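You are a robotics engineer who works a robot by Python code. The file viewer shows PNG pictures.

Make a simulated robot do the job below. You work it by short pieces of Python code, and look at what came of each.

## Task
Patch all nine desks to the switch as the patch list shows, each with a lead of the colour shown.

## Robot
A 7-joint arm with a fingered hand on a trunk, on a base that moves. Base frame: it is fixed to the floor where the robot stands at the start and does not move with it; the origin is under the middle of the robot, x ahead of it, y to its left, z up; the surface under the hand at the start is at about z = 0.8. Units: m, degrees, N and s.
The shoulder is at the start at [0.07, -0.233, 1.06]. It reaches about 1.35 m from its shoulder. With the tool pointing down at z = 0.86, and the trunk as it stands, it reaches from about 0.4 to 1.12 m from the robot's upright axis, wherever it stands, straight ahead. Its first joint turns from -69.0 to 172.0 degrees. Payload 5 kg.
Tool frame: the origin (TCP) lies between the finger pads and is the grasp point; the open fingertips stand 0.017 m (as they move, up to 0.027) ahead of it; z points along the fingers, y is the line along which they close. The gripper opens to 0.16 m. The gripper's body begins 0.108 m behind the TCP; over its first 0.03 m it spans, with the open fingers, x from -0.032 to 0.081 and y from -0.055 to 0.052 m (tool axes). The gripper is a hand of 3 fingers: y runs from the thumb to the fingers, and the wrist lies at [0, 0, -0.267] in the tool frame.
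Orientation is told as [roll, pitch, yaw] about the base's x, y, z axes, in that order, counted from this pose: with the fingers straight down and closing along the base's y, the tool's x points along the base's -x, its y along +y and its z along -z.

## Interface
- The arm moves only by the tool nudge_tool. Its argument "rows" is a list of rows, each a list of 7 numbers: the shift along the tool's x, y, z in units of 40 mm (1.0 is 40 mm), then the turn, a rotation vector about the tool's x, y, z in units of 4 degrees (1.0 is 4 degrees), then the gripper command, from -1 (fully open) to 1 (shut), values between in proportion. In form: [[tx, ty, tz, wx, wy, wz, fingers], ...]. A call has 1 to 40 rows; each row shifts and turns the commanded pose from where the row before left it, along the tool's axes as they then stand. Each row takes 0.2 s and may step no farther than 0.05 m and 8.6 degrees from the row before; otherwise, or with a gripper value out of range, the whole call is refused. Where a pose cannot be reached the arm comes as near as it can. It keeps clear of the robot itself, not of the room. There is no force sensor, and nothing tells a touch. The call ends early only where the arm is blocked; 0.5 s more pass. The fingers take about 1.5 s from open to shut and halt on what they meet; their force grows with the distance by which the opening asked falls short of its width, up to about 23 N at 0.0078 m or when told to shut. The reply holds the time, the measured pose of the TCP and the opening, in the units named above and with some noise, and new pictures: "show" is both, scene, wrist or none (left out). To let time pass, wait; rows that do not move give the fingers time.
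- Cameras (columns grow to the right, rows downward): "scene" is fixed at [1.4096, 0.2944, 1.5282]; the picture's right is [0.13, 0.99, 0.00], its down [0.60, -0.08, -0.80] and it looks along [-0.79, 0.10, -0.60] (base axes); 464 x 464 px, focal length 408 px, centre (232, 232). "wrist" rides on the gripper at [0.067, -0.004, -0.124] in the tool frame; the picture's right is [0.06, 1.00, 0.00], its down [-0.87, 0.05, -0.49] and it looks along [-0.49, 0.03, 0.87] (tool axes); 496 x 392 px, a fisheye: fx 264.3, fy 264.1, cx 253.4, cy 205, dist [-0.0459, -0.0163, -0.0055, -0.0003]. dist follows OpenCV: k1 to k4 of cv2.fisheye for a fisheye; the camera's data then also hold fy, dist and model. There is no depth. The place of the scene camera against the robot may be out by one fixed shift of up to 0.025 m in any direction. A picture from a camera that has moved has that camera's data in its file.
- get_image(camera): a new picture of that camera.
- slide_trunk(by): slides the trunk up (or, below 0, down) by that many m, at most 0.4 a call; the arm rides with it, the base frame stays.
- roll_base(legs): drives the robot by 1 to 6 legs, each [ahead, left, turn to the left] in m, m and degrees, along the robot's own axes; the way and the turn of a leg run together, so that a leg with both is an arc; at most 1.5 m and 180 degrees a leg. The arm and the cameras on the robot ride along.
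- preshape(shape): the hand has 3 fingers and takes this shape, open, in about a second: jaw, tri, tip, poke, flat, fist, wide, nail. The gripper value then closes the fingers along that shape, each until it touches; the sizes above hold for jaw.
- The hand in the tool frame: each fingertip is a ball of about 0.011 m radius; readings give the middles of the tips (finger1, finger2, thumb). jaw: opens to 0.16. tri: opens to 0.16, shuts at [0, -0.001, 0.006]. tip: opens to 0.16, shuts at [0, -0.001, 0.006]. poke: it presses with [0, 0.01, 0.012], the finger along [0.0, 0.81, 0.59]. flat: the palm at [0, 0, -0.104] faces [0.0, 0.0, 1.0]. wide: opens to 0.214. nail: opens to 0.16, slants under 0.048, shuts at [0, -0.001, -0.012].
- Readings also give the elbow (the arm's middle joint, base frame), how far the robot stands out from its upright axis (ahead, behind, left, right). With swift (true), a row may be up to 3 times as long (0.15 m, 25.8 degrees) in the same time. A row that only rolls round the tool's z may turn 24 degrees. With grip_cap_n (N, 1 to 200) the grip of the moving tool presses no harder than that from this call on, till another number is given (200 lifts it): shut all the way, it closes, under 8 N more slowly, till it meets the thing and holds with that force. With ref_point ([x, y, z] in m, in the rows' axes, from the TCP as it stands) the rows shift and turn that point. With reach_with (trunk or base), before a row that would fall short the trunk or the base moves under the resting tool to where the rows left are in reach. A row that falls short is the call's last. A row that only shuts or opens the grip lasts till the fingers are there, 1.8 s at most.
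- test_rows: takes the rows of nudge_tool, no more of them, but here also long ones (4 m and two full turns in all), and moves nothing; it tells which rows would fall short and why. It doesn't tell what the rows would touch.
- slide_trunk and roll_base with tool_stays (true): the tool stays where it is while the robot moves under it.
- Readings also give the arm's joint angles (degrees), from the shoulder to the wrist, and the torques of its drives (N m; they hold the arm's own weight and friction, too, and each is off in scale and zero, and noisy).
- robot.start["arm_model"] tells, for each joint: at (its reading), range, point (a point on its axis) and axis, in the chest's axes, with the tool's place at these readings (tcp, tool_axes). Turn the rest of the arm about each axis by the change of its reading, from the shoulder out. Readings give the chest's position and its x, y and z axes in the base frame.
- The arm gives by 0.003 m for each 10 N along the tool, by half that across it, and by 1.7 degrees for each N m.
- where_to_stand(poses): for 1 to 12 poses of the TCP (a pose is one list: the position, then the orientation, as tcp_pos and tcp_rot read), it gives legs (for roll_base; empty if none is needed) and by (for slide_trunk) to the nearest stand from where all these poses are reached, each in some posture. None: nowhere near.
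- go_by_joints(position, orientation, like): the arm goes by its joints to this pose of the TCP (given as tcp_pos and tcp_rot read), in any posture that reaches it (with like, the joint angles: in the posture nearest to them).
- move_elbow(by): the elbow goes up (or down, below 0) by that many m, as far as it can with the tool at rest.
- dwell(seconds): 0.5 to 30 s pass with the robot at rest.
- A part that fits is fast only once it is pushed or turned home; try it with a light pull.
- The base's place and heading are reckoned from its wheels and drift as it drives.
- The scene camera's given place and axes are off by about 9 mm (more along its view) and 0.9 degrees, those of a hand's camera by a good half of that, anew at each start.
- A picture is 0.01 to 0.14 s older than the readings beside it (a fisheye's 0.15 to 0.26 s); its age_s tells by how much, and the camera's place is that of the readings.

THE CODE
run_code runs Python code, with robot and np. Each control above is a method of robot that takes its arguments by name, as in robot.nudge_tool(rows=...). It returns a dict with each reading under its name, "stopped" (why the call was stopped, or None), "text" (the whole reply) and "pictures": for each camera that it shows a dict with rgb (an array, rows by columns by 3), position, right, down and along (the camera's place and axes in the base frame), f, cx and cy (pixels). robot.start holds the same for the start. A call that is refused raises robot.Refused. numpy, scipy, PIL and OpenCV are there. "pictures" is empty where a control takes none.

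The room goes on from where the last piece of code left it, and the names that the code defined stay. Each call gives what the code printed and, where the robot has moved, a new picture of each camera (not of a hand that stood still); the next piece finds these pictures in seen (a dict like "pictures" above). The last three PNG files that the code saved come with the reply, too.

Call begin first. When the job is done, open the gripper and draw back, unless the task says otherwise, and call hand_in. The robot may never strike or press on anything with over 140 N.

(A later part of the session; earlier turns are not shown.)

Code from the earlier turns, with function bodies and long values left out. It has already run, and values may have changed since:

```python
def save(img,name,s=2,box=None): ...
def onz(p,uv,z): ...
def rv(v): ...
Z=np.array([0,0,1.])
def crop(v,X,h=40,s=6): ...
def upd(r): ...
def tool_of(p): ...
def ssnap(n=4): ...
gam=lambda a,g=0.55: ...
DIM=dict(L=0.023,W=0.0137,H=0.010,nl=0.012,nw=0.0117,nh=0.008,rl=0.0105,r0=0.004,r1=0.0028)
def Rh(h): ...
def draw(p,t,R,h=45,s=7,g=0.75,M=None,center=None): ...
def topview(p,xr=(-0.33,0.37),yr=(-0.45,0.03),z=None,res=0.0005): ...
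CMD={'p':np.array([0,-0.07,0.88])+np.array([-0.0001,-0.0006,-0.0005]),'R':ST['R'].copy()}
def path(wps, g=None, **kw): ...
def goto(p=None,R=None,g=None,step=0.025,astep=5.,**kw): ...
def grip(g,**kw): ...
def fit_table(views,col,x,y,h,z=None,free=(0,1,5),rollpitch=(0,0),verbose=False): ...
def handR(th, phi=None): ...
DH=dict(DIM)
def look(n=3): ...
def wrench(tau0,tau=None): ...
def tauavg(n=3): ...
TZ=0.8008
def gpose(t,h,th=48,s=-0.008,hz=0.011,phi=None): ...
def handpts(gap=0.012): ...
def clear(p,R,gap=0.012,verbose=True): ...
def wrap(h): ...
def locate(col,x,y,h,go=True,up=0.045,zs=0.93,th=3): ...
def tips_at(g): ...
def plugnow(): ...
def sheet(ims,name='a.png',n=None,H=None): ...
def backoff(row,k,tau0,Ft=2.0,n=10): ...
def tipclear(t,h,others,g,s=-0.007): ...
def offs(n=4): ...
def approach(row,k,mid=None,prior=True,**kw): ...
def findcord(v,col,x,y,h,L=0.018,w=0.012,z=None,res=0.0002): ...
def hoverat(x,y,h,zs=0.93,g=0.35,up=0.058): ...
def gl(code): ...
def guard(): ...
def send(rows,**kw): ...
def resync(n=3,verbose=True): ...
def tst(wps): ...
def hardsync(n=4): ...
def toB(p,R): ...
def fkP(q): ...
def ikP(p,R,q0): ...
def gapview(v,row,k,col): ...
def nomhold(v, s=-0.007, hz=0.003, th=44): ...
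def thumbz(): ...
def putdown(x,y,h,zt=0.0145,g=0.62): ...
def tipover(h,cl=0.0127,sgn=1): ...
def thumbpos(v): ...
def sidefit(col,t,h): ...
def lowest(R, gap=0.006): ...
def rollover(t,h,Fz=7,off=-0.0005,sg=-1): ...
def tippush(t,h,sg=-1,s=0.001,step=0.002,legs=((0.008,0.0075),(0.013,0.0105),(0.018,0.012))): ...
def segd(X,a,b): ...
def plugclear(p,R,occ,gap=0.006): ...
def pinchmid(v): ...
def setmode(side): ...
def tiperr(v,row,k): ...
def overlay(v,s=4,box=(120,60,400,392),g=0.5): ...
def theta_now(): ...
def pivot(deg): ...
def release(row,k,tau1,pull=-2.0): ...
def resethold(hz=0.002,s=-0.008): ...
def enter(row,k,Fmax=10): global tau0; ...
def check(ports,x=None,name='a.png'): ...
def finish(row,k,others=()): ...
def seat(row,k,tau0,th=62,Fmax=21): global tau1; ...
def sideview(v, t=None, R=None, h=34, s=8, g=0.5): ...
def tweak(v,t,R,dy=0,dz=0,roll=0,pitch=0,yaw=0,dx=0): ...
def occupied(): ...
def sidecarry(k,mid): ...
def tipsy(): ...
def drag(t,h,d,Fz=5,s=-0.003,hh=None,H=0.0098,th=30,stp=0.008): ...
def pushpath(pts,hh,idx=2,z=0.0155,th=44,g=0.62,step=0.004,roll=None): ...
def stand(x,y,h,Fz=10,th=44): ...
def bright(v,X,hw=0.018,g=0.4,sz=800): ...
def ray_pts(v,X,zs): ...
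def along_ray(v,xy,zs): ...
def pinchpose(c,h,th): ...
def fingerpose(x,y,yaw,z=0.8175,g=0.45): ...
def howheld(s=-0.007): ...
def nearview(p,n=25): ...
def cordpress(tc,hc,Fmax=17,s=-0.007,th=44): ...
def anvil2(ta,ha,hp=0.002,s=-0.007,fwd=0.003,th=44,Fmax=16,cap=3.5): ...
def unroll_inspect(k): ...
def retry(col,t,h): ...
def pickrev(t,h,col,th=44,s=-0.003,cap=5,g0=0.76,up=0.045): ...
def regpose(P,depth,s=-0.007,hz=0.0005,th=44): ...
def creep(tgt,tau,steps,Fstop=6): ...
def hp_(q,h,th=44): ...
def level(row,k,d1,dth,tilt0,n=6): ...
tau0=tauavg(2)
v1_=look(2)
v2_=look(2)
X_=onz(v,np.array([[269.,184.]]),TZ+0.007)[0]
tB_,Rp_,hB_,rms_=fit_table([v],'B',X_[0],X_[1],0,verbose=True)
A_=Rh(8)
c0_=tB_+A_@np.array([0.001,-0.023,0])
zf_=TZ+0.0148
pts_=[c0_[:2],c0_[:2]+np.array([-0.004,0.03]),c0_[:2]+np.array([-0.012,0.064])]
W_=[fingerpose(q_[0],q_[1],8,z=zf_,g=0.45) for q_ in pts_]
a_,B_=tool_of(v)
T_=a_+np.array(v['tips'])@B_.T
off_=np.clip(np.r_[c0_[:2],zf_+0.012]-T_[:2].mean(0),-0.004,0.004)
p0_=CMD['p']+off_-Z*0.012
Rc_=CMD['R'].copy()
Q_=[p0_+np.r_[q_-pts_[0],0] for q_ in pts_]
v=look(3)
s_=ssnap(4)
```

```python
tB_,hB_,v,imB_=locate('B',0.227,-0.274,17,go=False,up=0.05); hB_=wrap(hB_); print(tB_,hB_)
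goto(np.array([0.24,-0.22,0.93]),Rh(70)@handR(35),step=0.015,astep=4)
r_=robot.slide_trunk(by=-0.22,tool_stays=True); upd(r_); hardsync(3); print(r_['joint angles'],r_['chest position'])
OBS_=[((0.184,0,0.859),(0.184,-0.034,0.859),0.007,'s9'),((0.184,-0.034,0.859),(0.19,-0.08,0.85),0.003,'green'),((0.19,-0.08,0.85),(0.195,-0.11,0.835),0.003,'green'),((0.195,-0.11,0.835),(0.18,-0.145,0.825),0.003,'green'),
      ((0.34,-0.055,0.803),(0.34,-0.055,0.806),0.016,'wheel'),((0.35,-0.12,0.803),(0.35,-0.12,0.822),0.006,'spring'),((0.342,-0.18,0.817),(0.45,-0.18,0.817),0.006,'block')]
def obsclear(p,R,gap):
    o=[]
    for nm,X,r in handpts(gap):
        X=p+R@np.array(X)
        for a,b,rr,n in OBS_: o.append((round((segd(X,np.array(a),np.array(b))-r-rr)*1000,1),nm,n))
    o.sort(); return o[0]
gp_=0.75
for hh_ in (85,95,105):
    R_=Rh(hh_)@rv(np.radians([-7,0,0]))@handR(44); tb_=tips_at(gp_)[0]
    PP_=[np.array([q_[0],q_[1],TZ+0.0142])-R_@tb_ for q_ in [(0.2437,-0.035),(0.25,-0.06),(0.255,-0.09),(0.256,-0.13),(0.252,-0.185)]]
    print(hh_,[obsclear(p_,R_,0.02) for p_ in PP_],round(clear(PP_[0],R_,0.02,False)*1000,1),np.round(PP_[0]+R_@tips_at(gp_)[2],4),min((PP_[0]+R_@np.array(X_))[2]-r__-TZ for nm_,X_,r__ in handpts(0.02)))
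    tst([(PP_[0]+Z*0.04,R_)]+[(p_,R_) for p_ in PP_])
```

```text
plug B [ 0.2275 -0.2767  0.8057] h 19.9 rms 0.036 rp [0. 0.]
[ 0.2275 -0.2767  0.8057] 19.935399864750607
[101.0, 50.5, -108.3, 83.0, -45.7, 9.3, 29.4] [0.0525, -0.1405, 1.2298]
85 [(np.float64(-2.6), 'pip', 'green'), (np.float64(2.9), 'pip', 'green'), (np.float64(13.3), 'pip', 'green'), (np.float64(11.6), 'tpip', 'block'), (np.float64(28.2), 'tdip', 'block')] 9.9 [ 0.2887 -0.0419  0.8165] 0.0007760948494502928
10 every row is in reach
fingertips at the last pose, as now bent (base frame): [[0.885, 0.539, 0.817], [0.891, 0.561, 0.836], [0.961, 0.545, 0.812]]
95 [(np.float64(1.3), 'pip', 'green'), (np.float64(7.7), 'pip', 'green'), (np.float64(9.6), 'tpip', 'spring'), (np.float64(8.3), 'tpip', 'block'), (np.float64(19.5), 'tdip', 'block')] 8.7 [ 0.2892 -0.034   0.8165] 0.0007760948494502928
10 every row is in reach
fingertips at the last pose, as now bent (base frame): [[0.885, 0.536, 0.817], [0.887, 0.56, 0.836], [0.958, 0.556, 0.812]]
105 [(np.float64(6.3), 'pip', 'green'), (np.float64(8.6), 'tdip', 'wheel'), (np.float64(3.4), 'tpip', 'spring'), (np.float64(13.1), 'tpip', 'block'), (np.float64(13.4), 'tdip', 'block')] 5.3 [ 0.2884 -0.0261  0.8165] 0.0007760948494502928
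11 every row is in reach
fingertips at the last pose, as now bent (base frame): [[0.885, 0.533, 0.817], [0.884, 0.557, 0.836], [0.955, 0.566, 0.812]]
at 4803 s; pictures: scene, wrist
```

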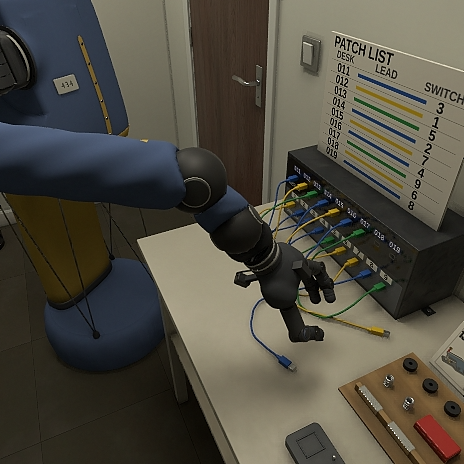

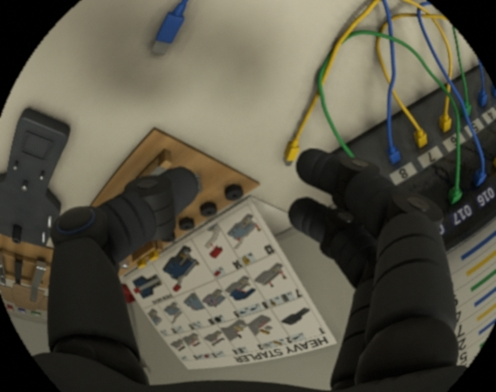

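```python
import inspect as _insp
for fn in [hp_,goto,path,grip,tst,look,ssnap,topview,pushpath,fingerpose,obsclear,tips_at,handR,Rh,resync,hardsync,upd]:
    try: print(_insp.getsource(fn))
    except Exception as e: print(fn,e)
print(tst())
```

```text
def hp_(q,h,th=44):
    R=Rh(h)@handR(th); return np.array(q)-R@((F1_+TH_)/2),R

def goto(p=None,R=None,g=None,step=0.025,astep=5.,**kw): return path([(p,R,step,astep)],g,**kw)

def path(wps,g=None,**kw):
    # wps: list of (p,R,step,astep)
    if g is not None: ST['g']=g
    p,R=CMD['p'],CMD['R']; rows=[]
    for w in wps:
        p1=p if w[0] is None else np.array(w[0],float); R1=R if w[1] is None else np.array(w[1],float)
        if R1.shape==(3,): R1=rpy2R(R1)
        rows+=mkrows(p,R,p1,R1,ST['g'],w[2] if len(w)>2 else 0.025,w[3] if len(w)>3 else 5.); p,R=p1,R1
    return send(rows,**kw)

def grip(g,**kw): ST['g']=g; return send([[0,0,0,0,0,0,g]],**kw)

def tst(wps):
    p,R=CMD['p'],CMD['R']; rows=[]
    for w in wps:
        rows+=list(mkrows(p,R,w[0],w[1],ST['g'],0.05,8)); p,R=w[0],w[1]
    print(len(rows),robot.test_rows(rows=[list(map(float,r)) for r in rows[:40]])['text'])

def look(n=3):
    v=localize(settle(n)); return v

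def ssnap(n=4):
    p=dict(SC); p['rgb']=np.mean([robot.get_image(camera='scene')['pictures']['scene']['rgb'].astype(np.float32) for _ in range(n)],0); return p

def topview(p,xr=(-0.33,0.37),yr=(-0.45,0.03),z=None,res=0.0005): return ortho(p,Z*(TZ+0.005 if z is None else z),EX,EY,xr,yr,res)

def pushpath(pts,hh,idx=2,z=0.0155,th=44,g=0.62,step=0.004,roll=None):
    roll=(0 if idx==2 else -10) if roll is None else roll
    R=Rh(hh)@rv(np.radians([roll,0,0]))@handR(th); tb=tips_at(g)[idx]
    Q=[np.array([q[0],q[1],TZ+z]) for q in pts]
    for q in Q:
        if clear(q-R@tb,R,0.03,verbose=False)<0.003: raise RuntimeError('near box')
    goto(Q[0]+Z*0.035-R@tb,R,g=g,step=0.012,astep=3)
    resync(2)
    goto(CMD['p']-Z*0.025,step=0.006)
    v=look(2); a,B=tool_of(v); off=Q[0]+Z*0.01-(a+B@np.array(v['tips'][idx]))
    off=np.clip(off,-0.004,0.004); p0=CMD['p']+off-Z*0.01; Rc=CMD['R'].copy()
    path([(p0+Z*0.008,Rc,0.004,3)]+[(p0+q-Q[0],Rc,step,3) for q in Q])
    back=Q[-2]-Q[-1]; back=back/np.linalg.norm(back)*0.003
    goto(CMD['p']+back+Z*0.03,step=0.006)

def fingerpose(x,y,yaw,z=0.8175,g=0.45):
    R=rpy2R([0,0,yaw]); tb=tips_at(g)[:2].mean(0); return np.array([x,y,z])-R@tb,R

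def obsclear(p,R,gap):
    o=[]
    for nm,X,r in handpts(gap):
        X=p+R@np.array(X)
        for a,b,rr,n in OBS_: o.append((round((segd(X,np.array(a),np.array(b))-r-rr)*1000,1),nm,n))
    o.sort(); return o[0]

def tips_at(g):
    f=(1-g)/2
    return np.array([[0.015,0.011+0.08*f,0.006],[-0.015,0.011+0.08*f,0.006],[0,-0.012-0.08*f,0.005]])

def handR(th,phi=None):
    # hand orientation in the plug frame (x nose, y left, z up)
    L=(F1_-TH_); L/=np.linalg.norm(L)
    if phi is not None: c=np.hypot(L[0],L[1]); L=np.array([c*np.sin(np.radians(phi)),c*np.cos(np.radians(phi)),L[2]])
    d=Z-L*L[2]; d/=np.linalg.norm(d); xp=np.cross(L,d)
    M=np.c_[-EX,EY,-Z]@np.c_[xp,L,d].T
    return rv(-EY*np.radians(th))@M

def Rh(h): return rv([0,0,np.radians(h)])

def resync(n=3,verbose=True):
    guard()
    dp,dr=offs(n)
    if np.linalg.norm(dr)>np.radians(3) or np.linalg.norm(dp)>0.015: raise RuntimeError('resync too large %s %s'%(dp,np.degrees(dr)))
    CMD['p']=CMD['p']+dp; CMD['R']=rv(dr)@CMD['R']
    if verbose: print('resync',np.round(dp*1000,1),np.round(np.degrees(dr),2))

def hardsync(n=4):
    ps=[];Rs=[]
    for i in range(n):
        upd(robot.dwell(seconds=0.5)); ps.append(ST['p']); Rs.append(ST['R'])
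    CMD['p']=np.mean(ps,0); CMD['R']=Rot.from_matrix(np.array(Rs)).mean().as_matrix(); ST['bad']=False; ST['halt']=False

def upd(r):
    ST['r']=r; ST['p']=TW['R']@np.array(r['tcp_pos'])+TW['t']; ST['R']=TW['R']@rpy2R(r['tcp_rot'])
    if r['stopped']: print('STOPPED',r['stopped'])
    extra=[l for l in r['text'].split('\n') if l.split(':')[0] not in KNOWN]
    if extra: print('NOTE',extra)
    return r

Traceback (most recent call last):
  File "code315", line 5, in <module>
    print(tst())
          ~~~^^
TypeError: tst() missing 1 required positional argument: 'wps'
at 4803 s; pictures: none, as the robot has not moved
```

```python
p_=ssnap()
im_=topview(p_,xr=(-0.05,0.40),yr=(-0.42,0.03))
save(gam(im_),'top.png') if True else None
v_=look(3)
save(gam(v_['rgb']),'wr.png')
```

```text
at 4803 s; pictures: scene, wrist, top.png, wr.png
```

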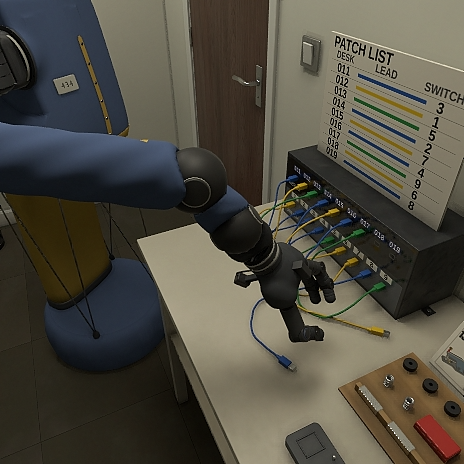

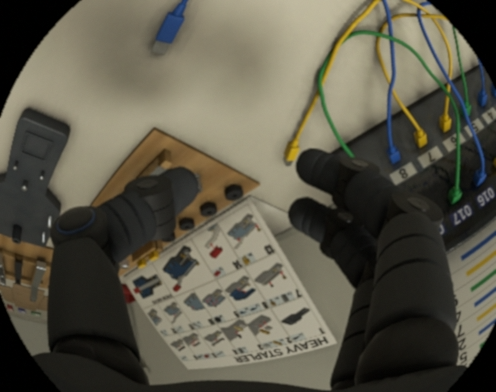

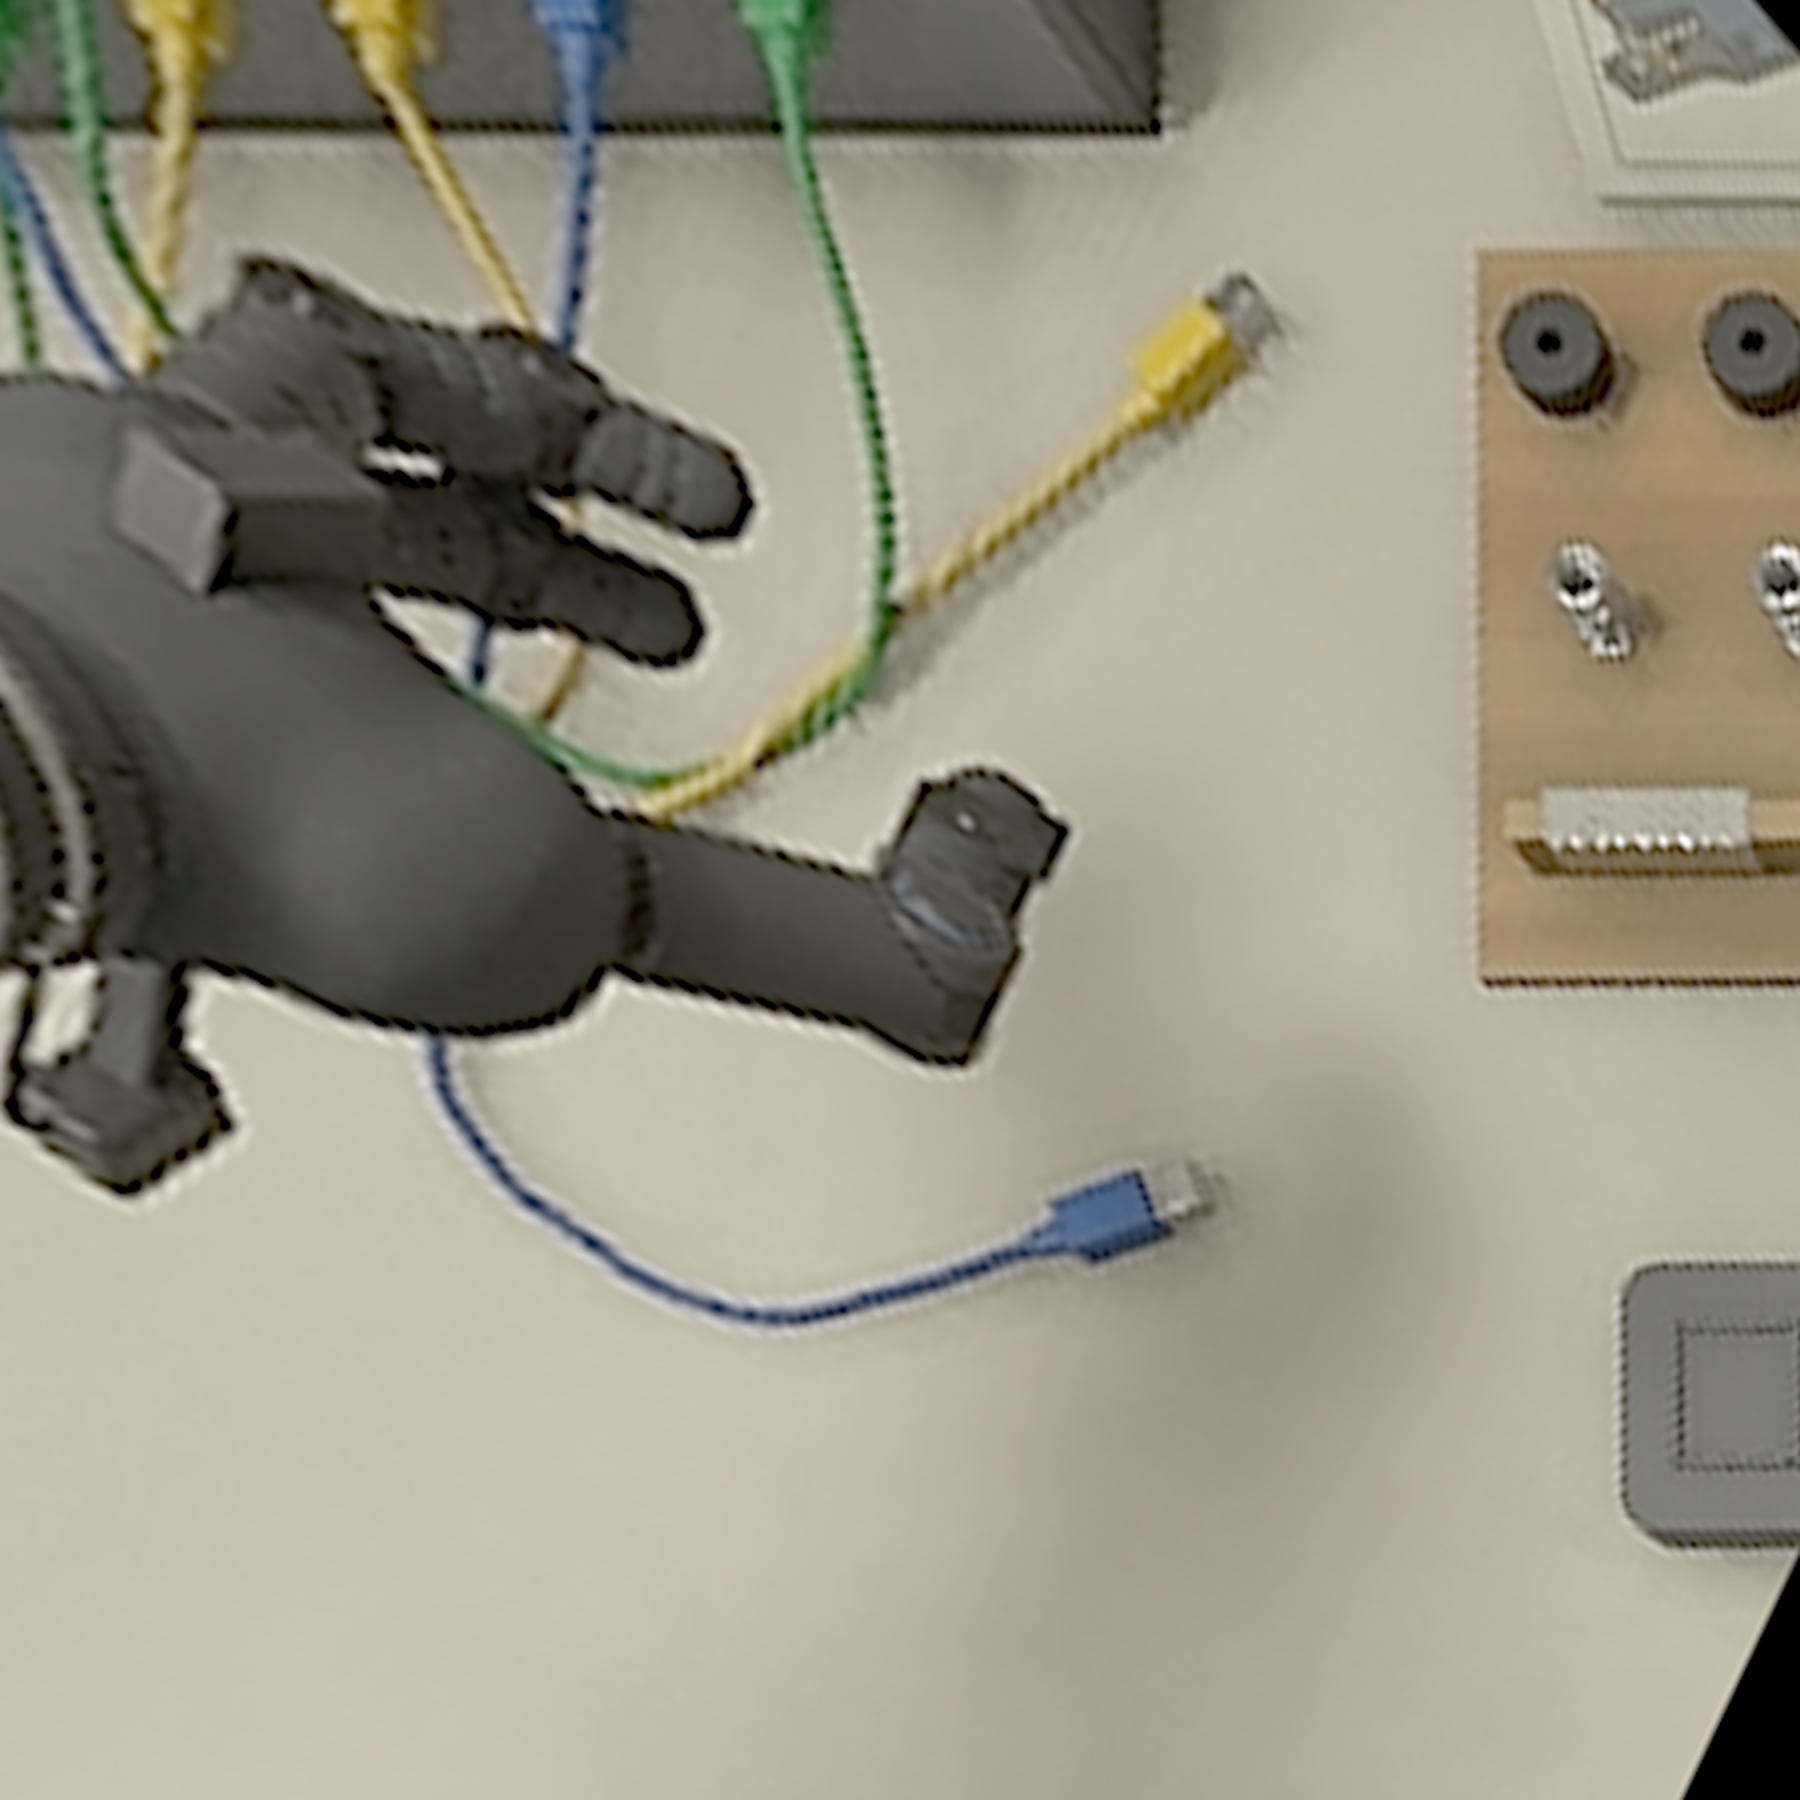

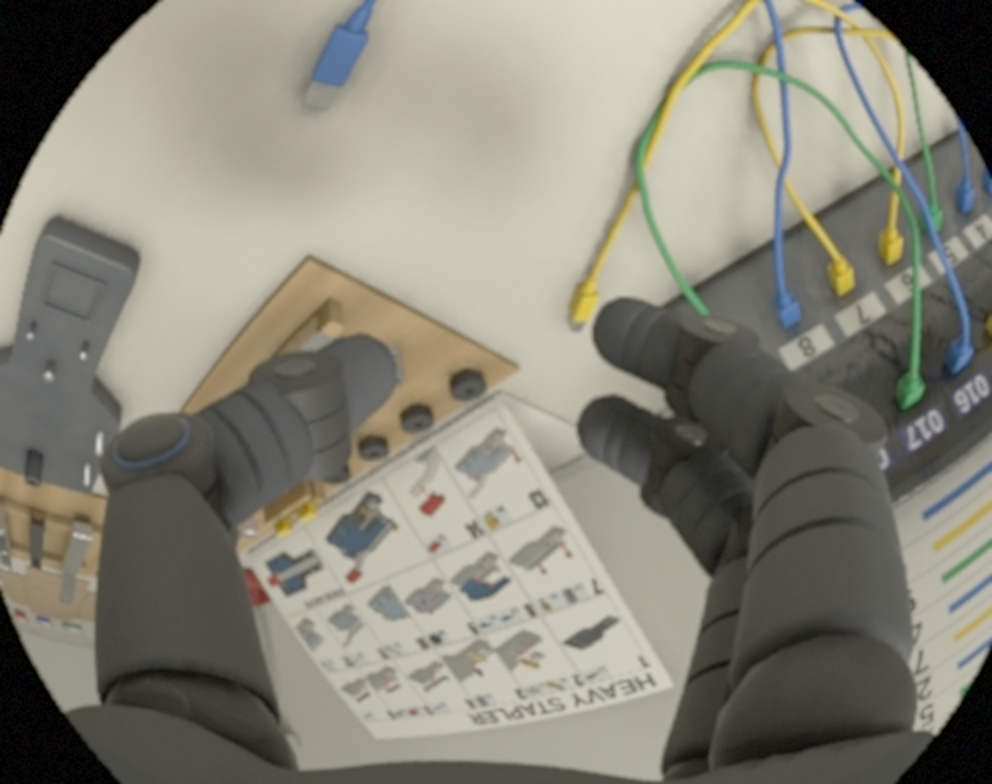

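```python
R_=Rh(95)@rv(np.radians([-7,0,0]))@handR(44); tb_=tips_at(0.75)[0]
Q_=[np.array([a,b,TZ+0.0148]) for a,b in [(0.2437,-0.035),(0.25,-0.06),(0.255,-0.09),(0.256,-0.13),(0.252,-0.185)]]
for q in Q_: print(np.round(clear(q-R_@tb_,R_,0.02,False)*1000,1),obsclear(q-R_@tb_,R_,0.02))
T_=Q_[0]-R_@tb_+tips_at(0.75)@R_.T; print(T_)
grip(0.75)
path([(Q_[0]+np.array([0.005,-0.05,0.09])-R_@tb_,R_,0.015,3),(Q_[0]+Z*0.06-R_@tb_,R_,0.01,3)])
resync(3)
v_=look(4); a_,B_=tool_of(v_); print(a_+np.array(v_['tips'])@B_.T, Q_[0])
p_=ssnap()
sheet([gam(v_['rgb']),gam(crop(p_,np.array([0.23,-0.07,0.83]),60,5))],H=700)
```

```text
8.7 (np.float64(1.6), 'pip', 'green')
32.2 (np.float64(8.1), 'pip', 'green')
61.0 (np.float64(10.1), 'tpip', 'spring')
99.3 (np.float64(8.9), 'tpip', 'block')
152.6 (np.float64(19.7), 'tdip', 'block')
[[ 0.2437 -0.035   0.8156]
 [ 0.2525 -0.0143  0.8355]
 [ 0.2892 -0.034   0.8171]]
resync [-0.2  0.8 -2.1] [-0.38 -0.14  0.22]
[[ 0.2458 -0.0342  0.8736]
 [ 0.2536 -0.0132  0.8928]
 [ 0.2903 -0.0328  0.8742]] [ 0.2437 -0.035   0.8156]
at 4810 s; pictures: scene, wrist, a.png
```

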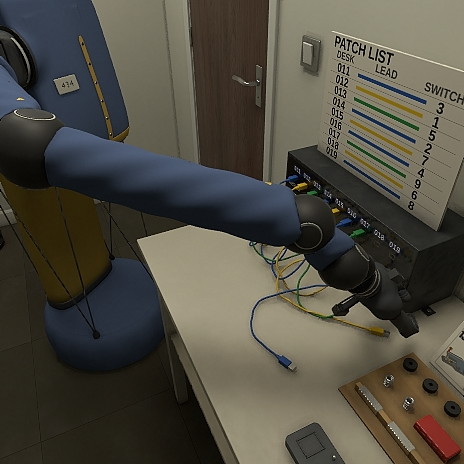

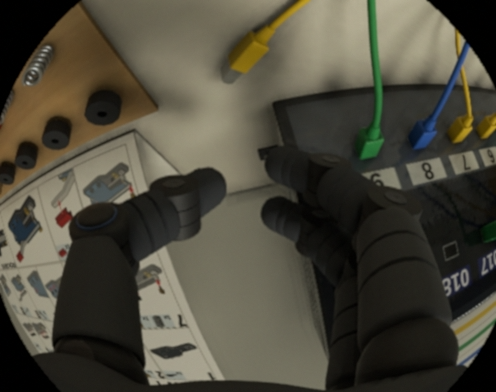

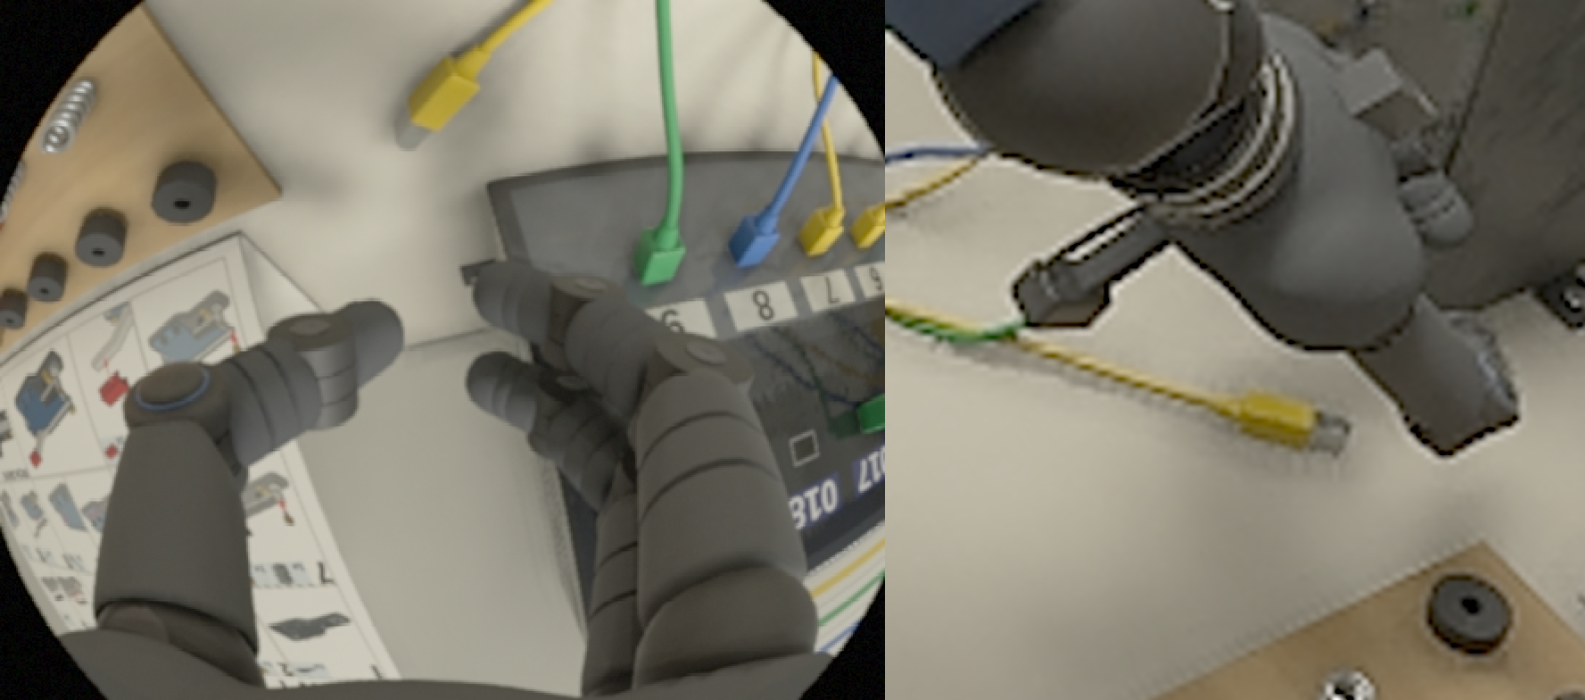

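```python
def tipw_(v,i=0):
    a,B=tool_of(v); return a+B@np.array(v['tips'][i])
tau0_=tauavg(3)
off_=Q_[0]+Z*0.03-tipw_(v_); goto(CMD['p']+off_,step=0.006)
v_=look(3); print(tipw_(v_),np.round(wrench(tau0_),1))
off_=Q_[0]+Z*0.014-tipw_(v_); goto(CMD['p']+off_,step=0.004)
v_=look(4); print(tipw_(v_),tipw_(v_,2),np.round(wrench(tau0_),1))
p_=ssnap()
sheet([gam(v_['rgb']),gam(crop(p_,np.array([0.23,-0.07,0.83]),60,5))],H=700)
```

```text
[ 0.2442 -0.0353  0.8465] [ 0.4 -0.4  0.2]
[ 0.2437 -0.0364  0.8304] [ 0.2882 -0.035   0.831 ] [ 0.  -0.5  0. ]
at 4816 s; pictures: scene, wrist, a.png
```

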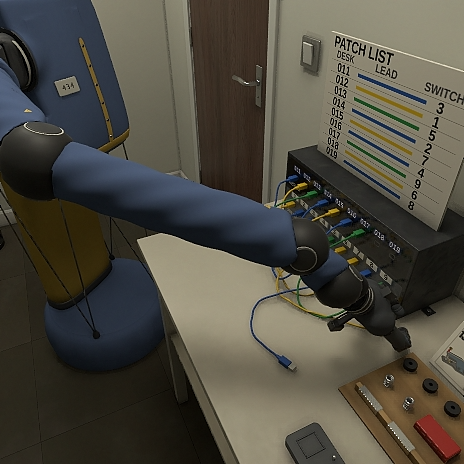

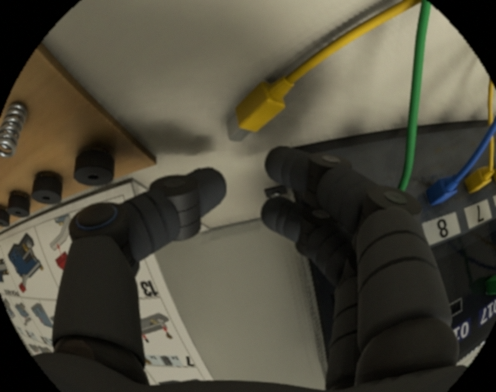

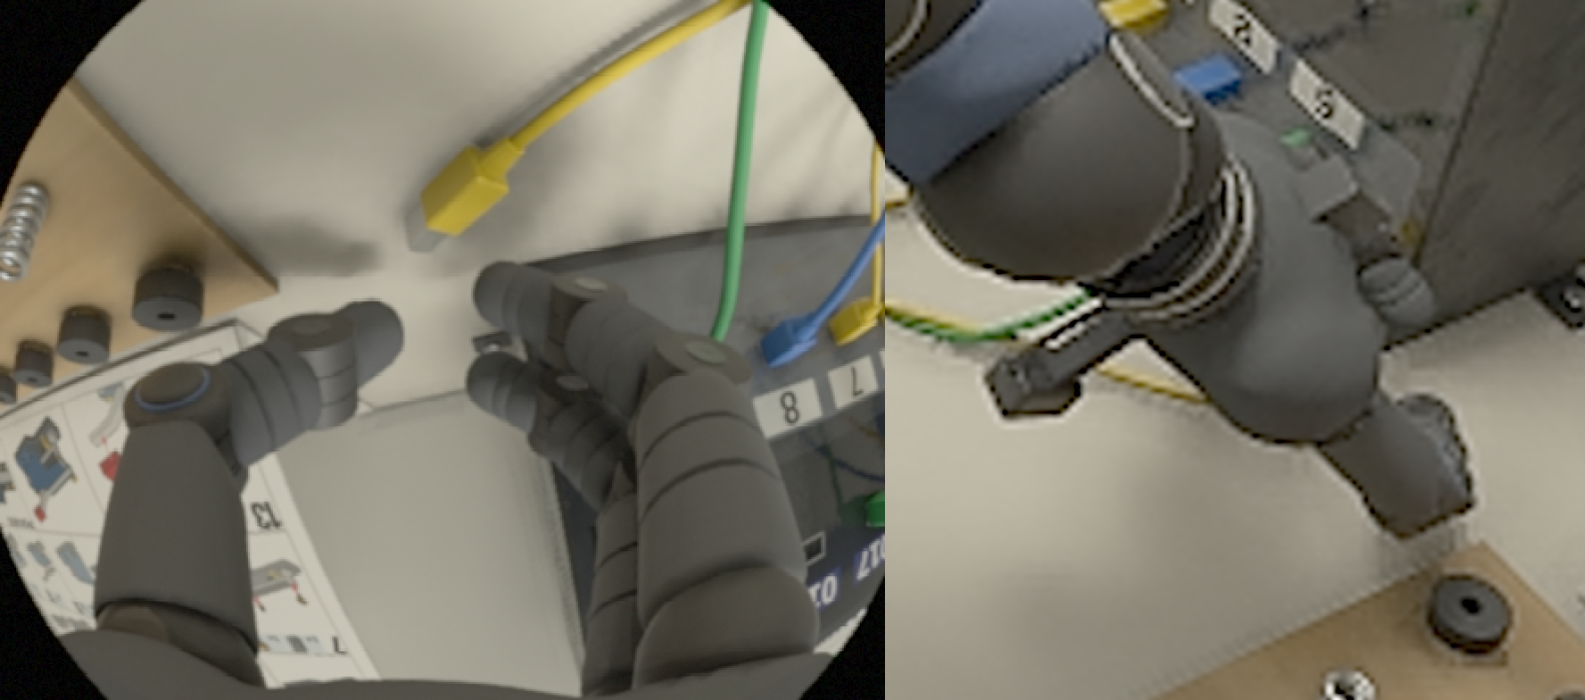

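```python
off_=Q_[0]+Z*0.004-tipw_(v_); goto(CMD['p']+off_,step=0.003)
for i in range(3):
    v_=look(3); F_=wrench(tau0_); print(tipw_(v_),tipw_(v_,2),np.round(F_,1))
    if F_[2]<-2.5 or tipw_(v_)[2]<Q_[0][2]+0.0005: break
    goto(CMD['p']-Z*min(0.002,tipw_(v_)[2]-Q_[0][2]),step=0.002)
ims_=[gam(v_['rgb'])]
p0_=CMD['p'].copy()
path([(p0_+q-Q_[0],None,0.003,3) for q in Q_[1:3]])
v_=look(4); print(tipw_(v_),tipw_(v_,2),np.round(wrench(tau0_),1))
p_=ssnap()
sheet(ims_+[gam(v_['rgb'])],H=700)
```

```text
[ 0.2427 -0.0347  0.8186] [ 0.2872 -0.0334  0.8192] [ 0.  -0.6  0.3]
[ 0.2431 -0.0344  0.8153] [ 0.2876 -0.033   0.8159] [ 0.2 -0.7  0.7]
[ 0.2541 -0.089   0.8152] [ 0.2986 -0.0877  0.8158] [-0.4  0.  -1.1]
at 4823 s; pictures: scene, wrist, a.png
```

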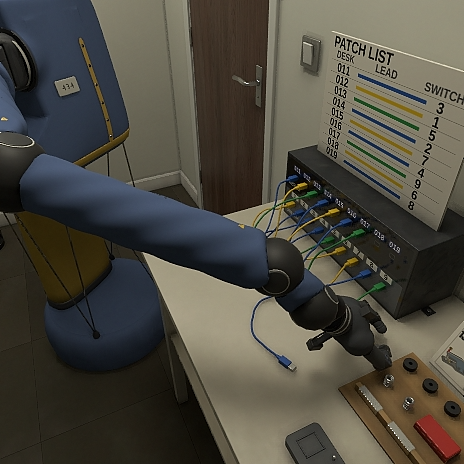

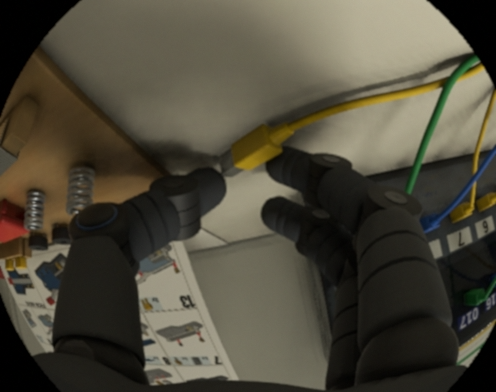

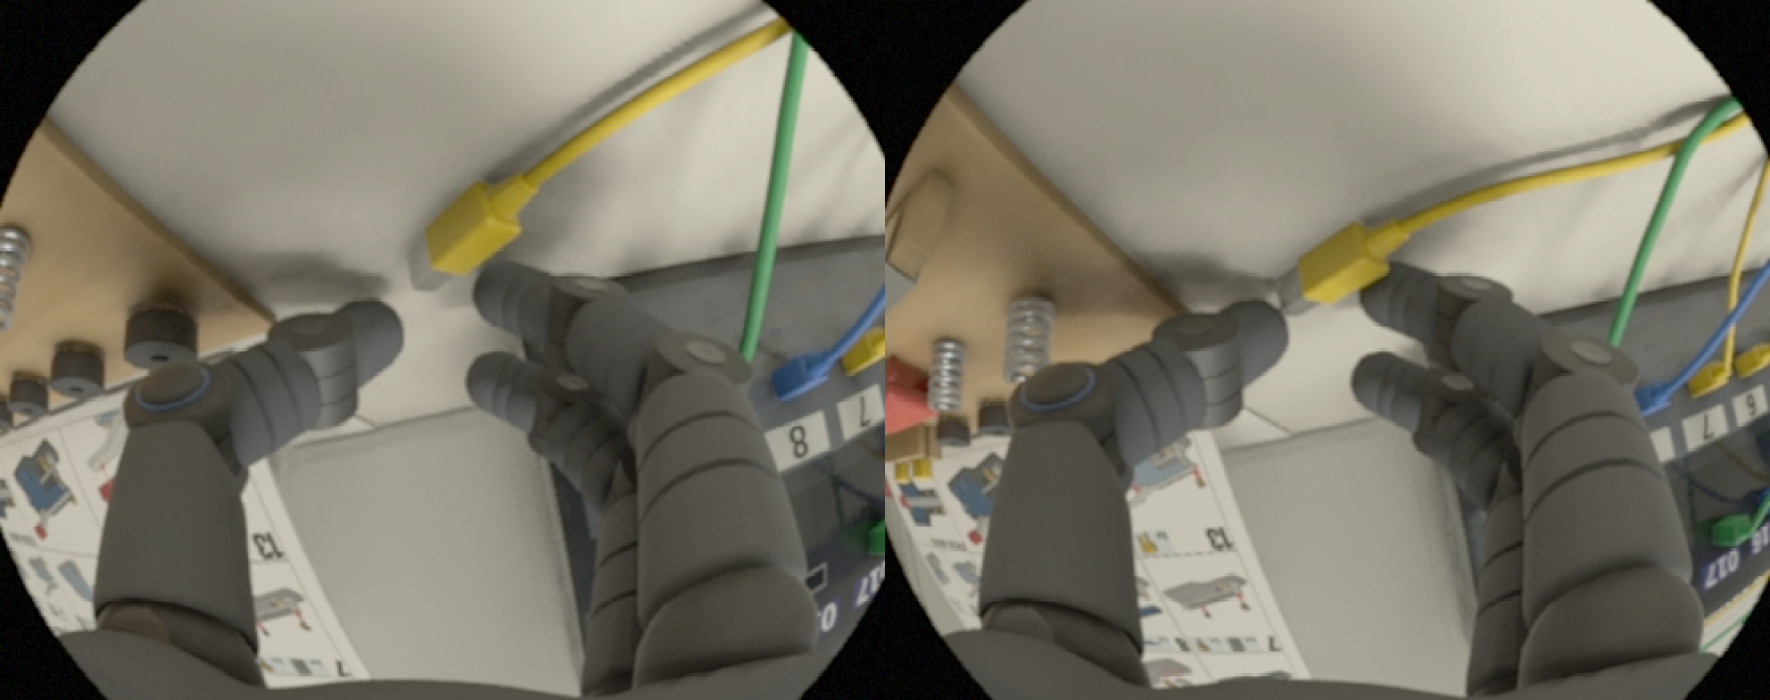

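```python
path([(p0_+Q_[3]-Q_[0],None,0.003,3)])
v_=look(3); ims_=[gam(v_['rgb'])]; print(tipw_(v_),tipw_(v_,2),np.round(wrench(tau0_),1))
path([(p0_+Q_[4]-Q_[0],None,0.003,3)])
v_=look(3); ims_+=[gam(v_['rgb'])]; print(tipw_(v_),tipw_(v_,2),np.round(wrench(tau0_),1))
sheet(ims_,H=700)
```

```text
[ 0.2535 -0.1292  0.8145] [ 0.2996 -0.1281  0.8157] [-0.2  1.3 -2. ]
[ 0.2481 -0.1856  0.8129] [ 0.2943 -0.1845  0.8141] [ 0.3  2.8 -4.5]
at 4832 s; pictures: scene, wrist, a.png
```

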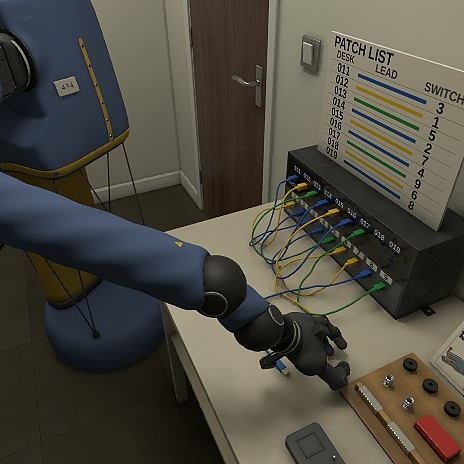

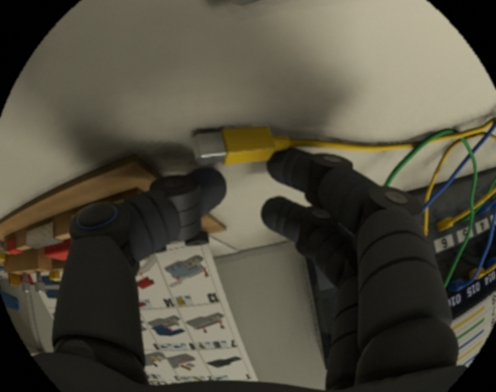

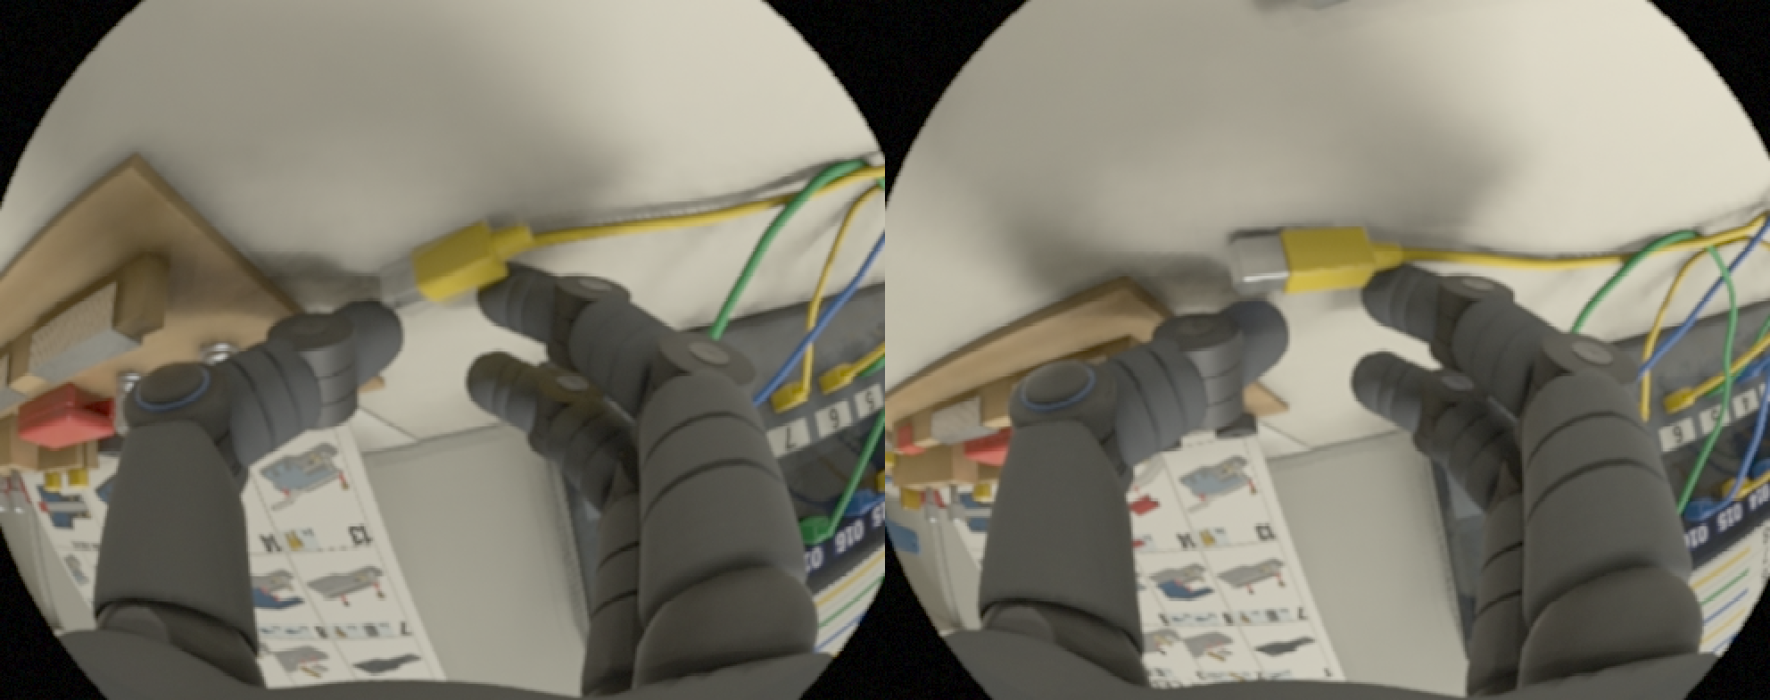

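```python
goto(CMD['p']+np.array([0,0.003,0.03]),step=0.005)
resync(2)
v_=look(8); ims_=[gam(v_['rgb'])]
q_=np.array([0.268,-0.203,TZ+0.005])
ims_.append(gam(crop(v_,q_,45,7)))
goto(CMD['p']+np.array([-0.01,-0.03,0.05]),step=0.01)
v_=look(8)
o_=fit_table([v_],'Y',0.268,-0.203,0,verbose=True)
ims_+=[gam(v_['rgb']),draw(v_,o_[0],o_[1],40,6)]
sheet(ims_,H=600)
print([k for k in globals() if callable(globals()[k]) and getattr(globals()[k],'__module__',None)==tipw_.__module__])
print(DIM,DH)
```

```text
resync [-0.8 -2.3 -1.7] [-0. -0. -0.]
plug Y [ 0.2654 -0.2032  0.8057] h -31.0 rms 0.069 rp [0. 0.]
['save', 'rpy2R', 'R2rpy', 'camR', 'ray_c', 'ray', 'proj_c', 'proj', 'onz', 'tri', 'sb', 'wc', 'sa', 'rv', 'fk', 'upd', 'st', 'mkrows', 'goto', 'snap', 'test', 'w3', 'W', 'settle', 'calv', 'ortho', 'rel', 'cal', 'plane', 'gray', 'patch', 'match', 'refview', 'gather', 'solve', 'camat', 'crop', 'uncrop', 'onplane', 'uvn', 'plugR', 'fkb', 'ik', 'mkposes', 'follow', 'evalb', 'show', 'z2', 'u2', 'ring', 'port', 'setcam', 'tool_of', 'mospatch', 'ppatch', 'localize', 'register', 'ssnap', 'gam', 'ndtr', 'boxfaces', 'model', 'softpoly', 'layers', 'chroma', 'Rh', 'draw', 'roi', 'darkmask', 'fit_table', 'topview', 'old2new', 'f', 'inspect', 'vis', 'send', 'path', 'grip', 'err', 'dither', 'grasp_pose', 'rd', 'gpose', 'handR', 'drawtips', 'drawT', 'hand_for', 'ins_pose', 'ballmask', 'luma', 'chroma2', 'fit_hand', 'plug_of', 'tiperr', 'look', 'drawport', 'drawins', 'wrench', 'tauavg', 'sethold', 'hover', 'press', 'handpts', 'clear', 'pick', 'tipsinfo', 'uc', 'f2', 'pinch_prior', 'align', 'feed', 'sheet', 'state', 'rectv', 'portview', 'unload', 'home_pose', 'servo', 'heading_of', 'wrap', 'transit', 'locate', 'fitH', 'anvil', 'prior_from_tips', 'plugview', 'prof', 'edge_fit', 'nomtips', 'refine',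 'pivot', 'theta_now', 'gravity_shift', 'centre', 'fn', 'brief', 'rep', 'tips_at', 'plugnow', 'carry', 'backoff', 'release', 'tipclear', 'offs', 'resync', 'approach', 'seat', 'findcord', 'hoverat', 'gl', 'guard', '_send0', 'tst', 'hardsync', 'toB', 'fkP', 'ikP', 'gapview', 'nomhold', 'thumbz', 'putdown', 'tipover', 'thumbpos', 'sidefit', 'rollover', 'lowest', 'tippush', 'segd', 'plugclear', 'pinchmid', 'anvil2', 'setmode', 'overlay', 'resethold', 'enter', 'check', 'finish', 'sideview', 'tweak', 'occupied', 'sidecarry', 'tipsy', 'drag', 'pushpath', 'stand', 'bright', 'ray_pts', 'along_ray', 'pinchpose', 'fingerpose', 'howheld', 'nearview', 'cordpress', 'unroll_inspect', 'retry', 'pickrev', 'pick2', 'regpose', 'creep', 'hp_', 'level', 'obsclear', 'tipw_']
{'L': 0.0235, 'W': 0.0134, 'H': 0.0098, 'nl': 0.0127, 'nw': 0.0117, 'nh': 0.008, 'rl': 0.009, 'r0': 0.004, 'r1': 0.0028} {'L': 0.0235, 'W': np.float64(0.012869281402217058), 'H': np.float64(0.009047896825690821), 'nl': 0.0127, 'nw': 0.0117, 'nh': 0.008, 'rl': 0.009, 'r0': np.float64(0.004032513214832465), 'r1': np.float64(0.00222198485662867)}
at 4838 s; pictures: scene, wrist, a.png
```

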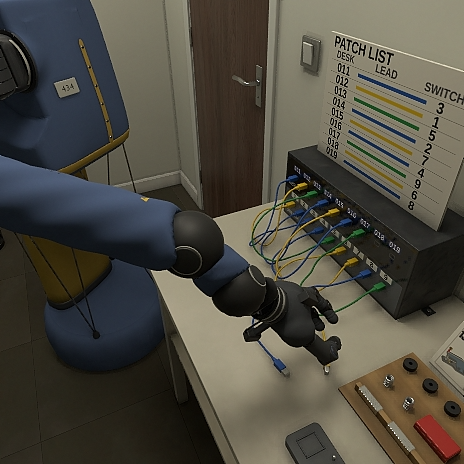

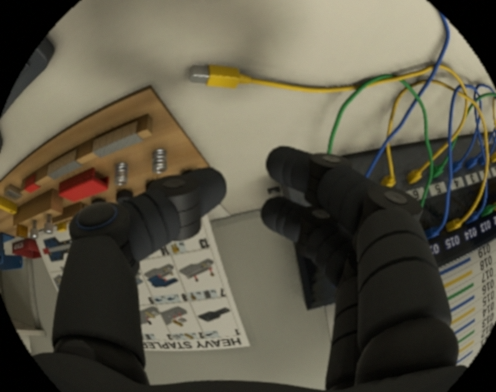

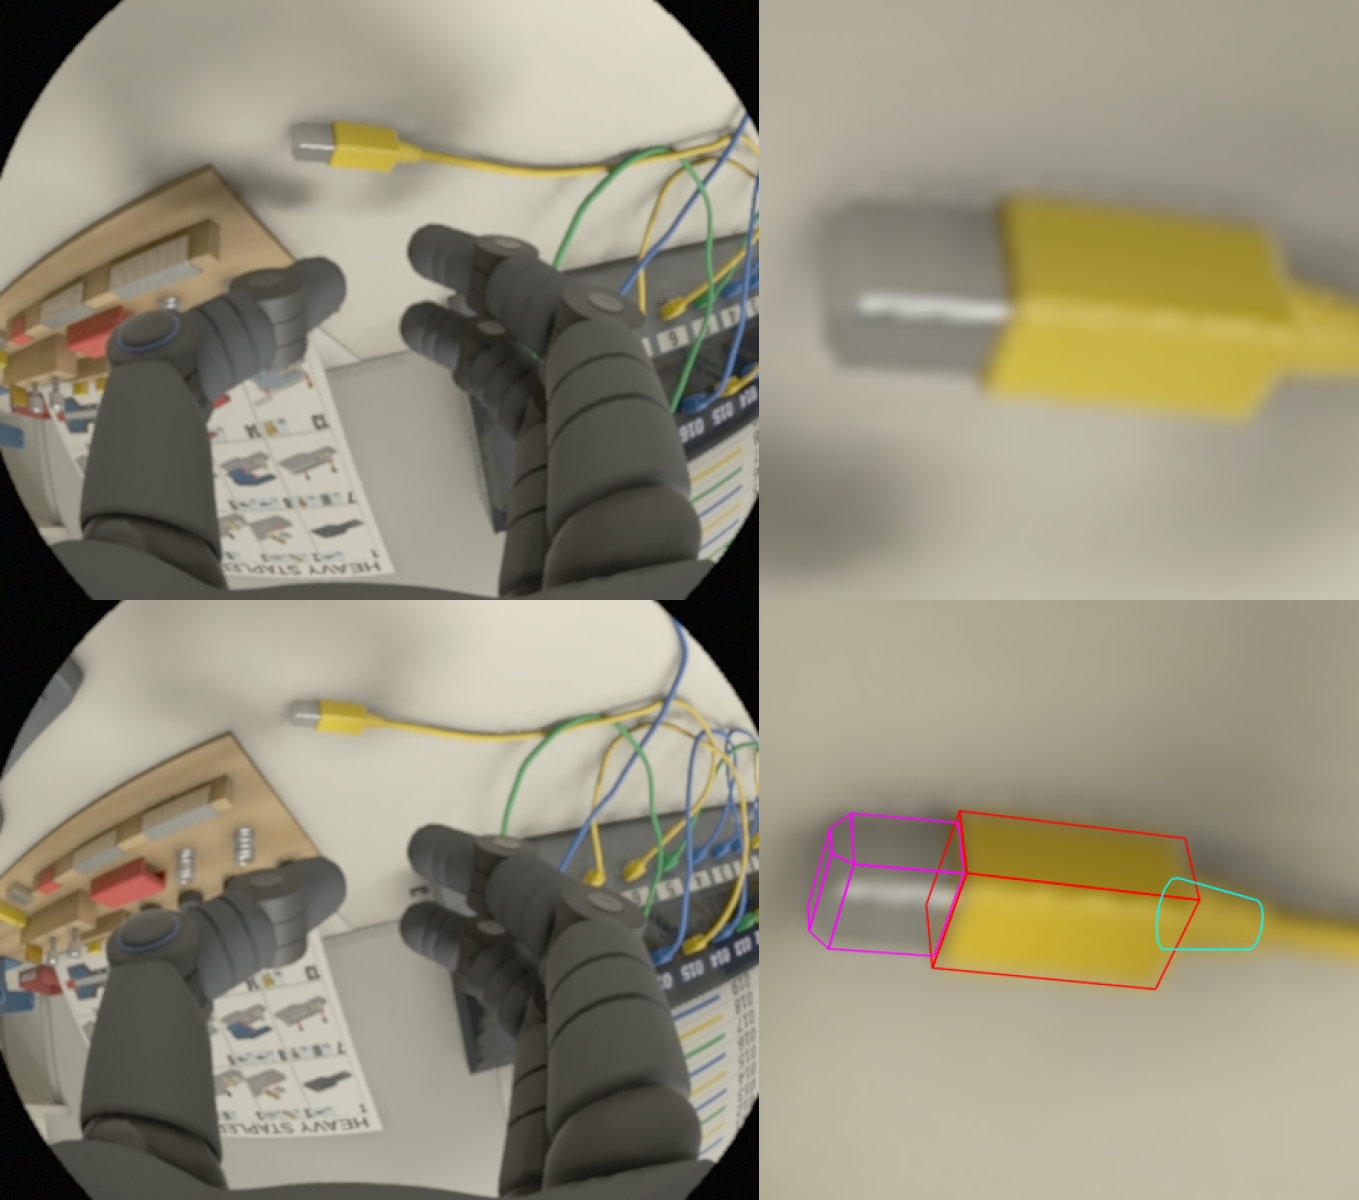

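```python
o2_=fit_table([v_],'Y',0.2654,-0.2032,-31,rollpitch=(90,0),verbose=True)
im1_=draw(v_,o2_[0],o2_[1],40,6)
R_=Rh(-31)@handR(3,8); p_=np.array([0.2654,-0.2032,TZ+0.063])+0.012*Rh(-31)[:,0]
a_=CMD['p'].copy(); a_[2]=0.94
tst([(a_,CMD['R']),(np.array([0.25,-0.22,0.94]),Rh(30)@handR(20)),(np.r_[p_[:2],0.93],R_),(p_,R_)])
pg_,Rg_=gpose(np.array([0.2654,-0.2032,TZ+0.0067]),-31,44,-0.007)
tst([(a_,CMD['R']),(np.array([0.25,-0.22,0.94]),Rh(30)@handR(20)),(pg_+Z*0.1,Rg_),(pg_,Rg_)])
print(obsclear(pg_,Rg_,0.02))
sheet([im1_],H=600)
```

```text
plug Y [ 0.2655 -0.2055  0.8075] h -31.7 rms 0.075 rp [90.  0.]
18 every row is in reach
fingertips at the last pose, as now bent (base frame): [[0.924, 0.548, 0.858], [0.951, 0.537, 0.86], [0.923, 0.503, 0.859]]
21 every row is in reach
fingertips at the last pose, as now bent (base frame): [[0.919, 0.547, 0.814], [0.934, 0.529, 0.833], [0.905, 0.504, 0.81]]
(np.float64(26.4), 'cam', 'green')
at 4838 s; pictures: scene, wrist, a.png
```

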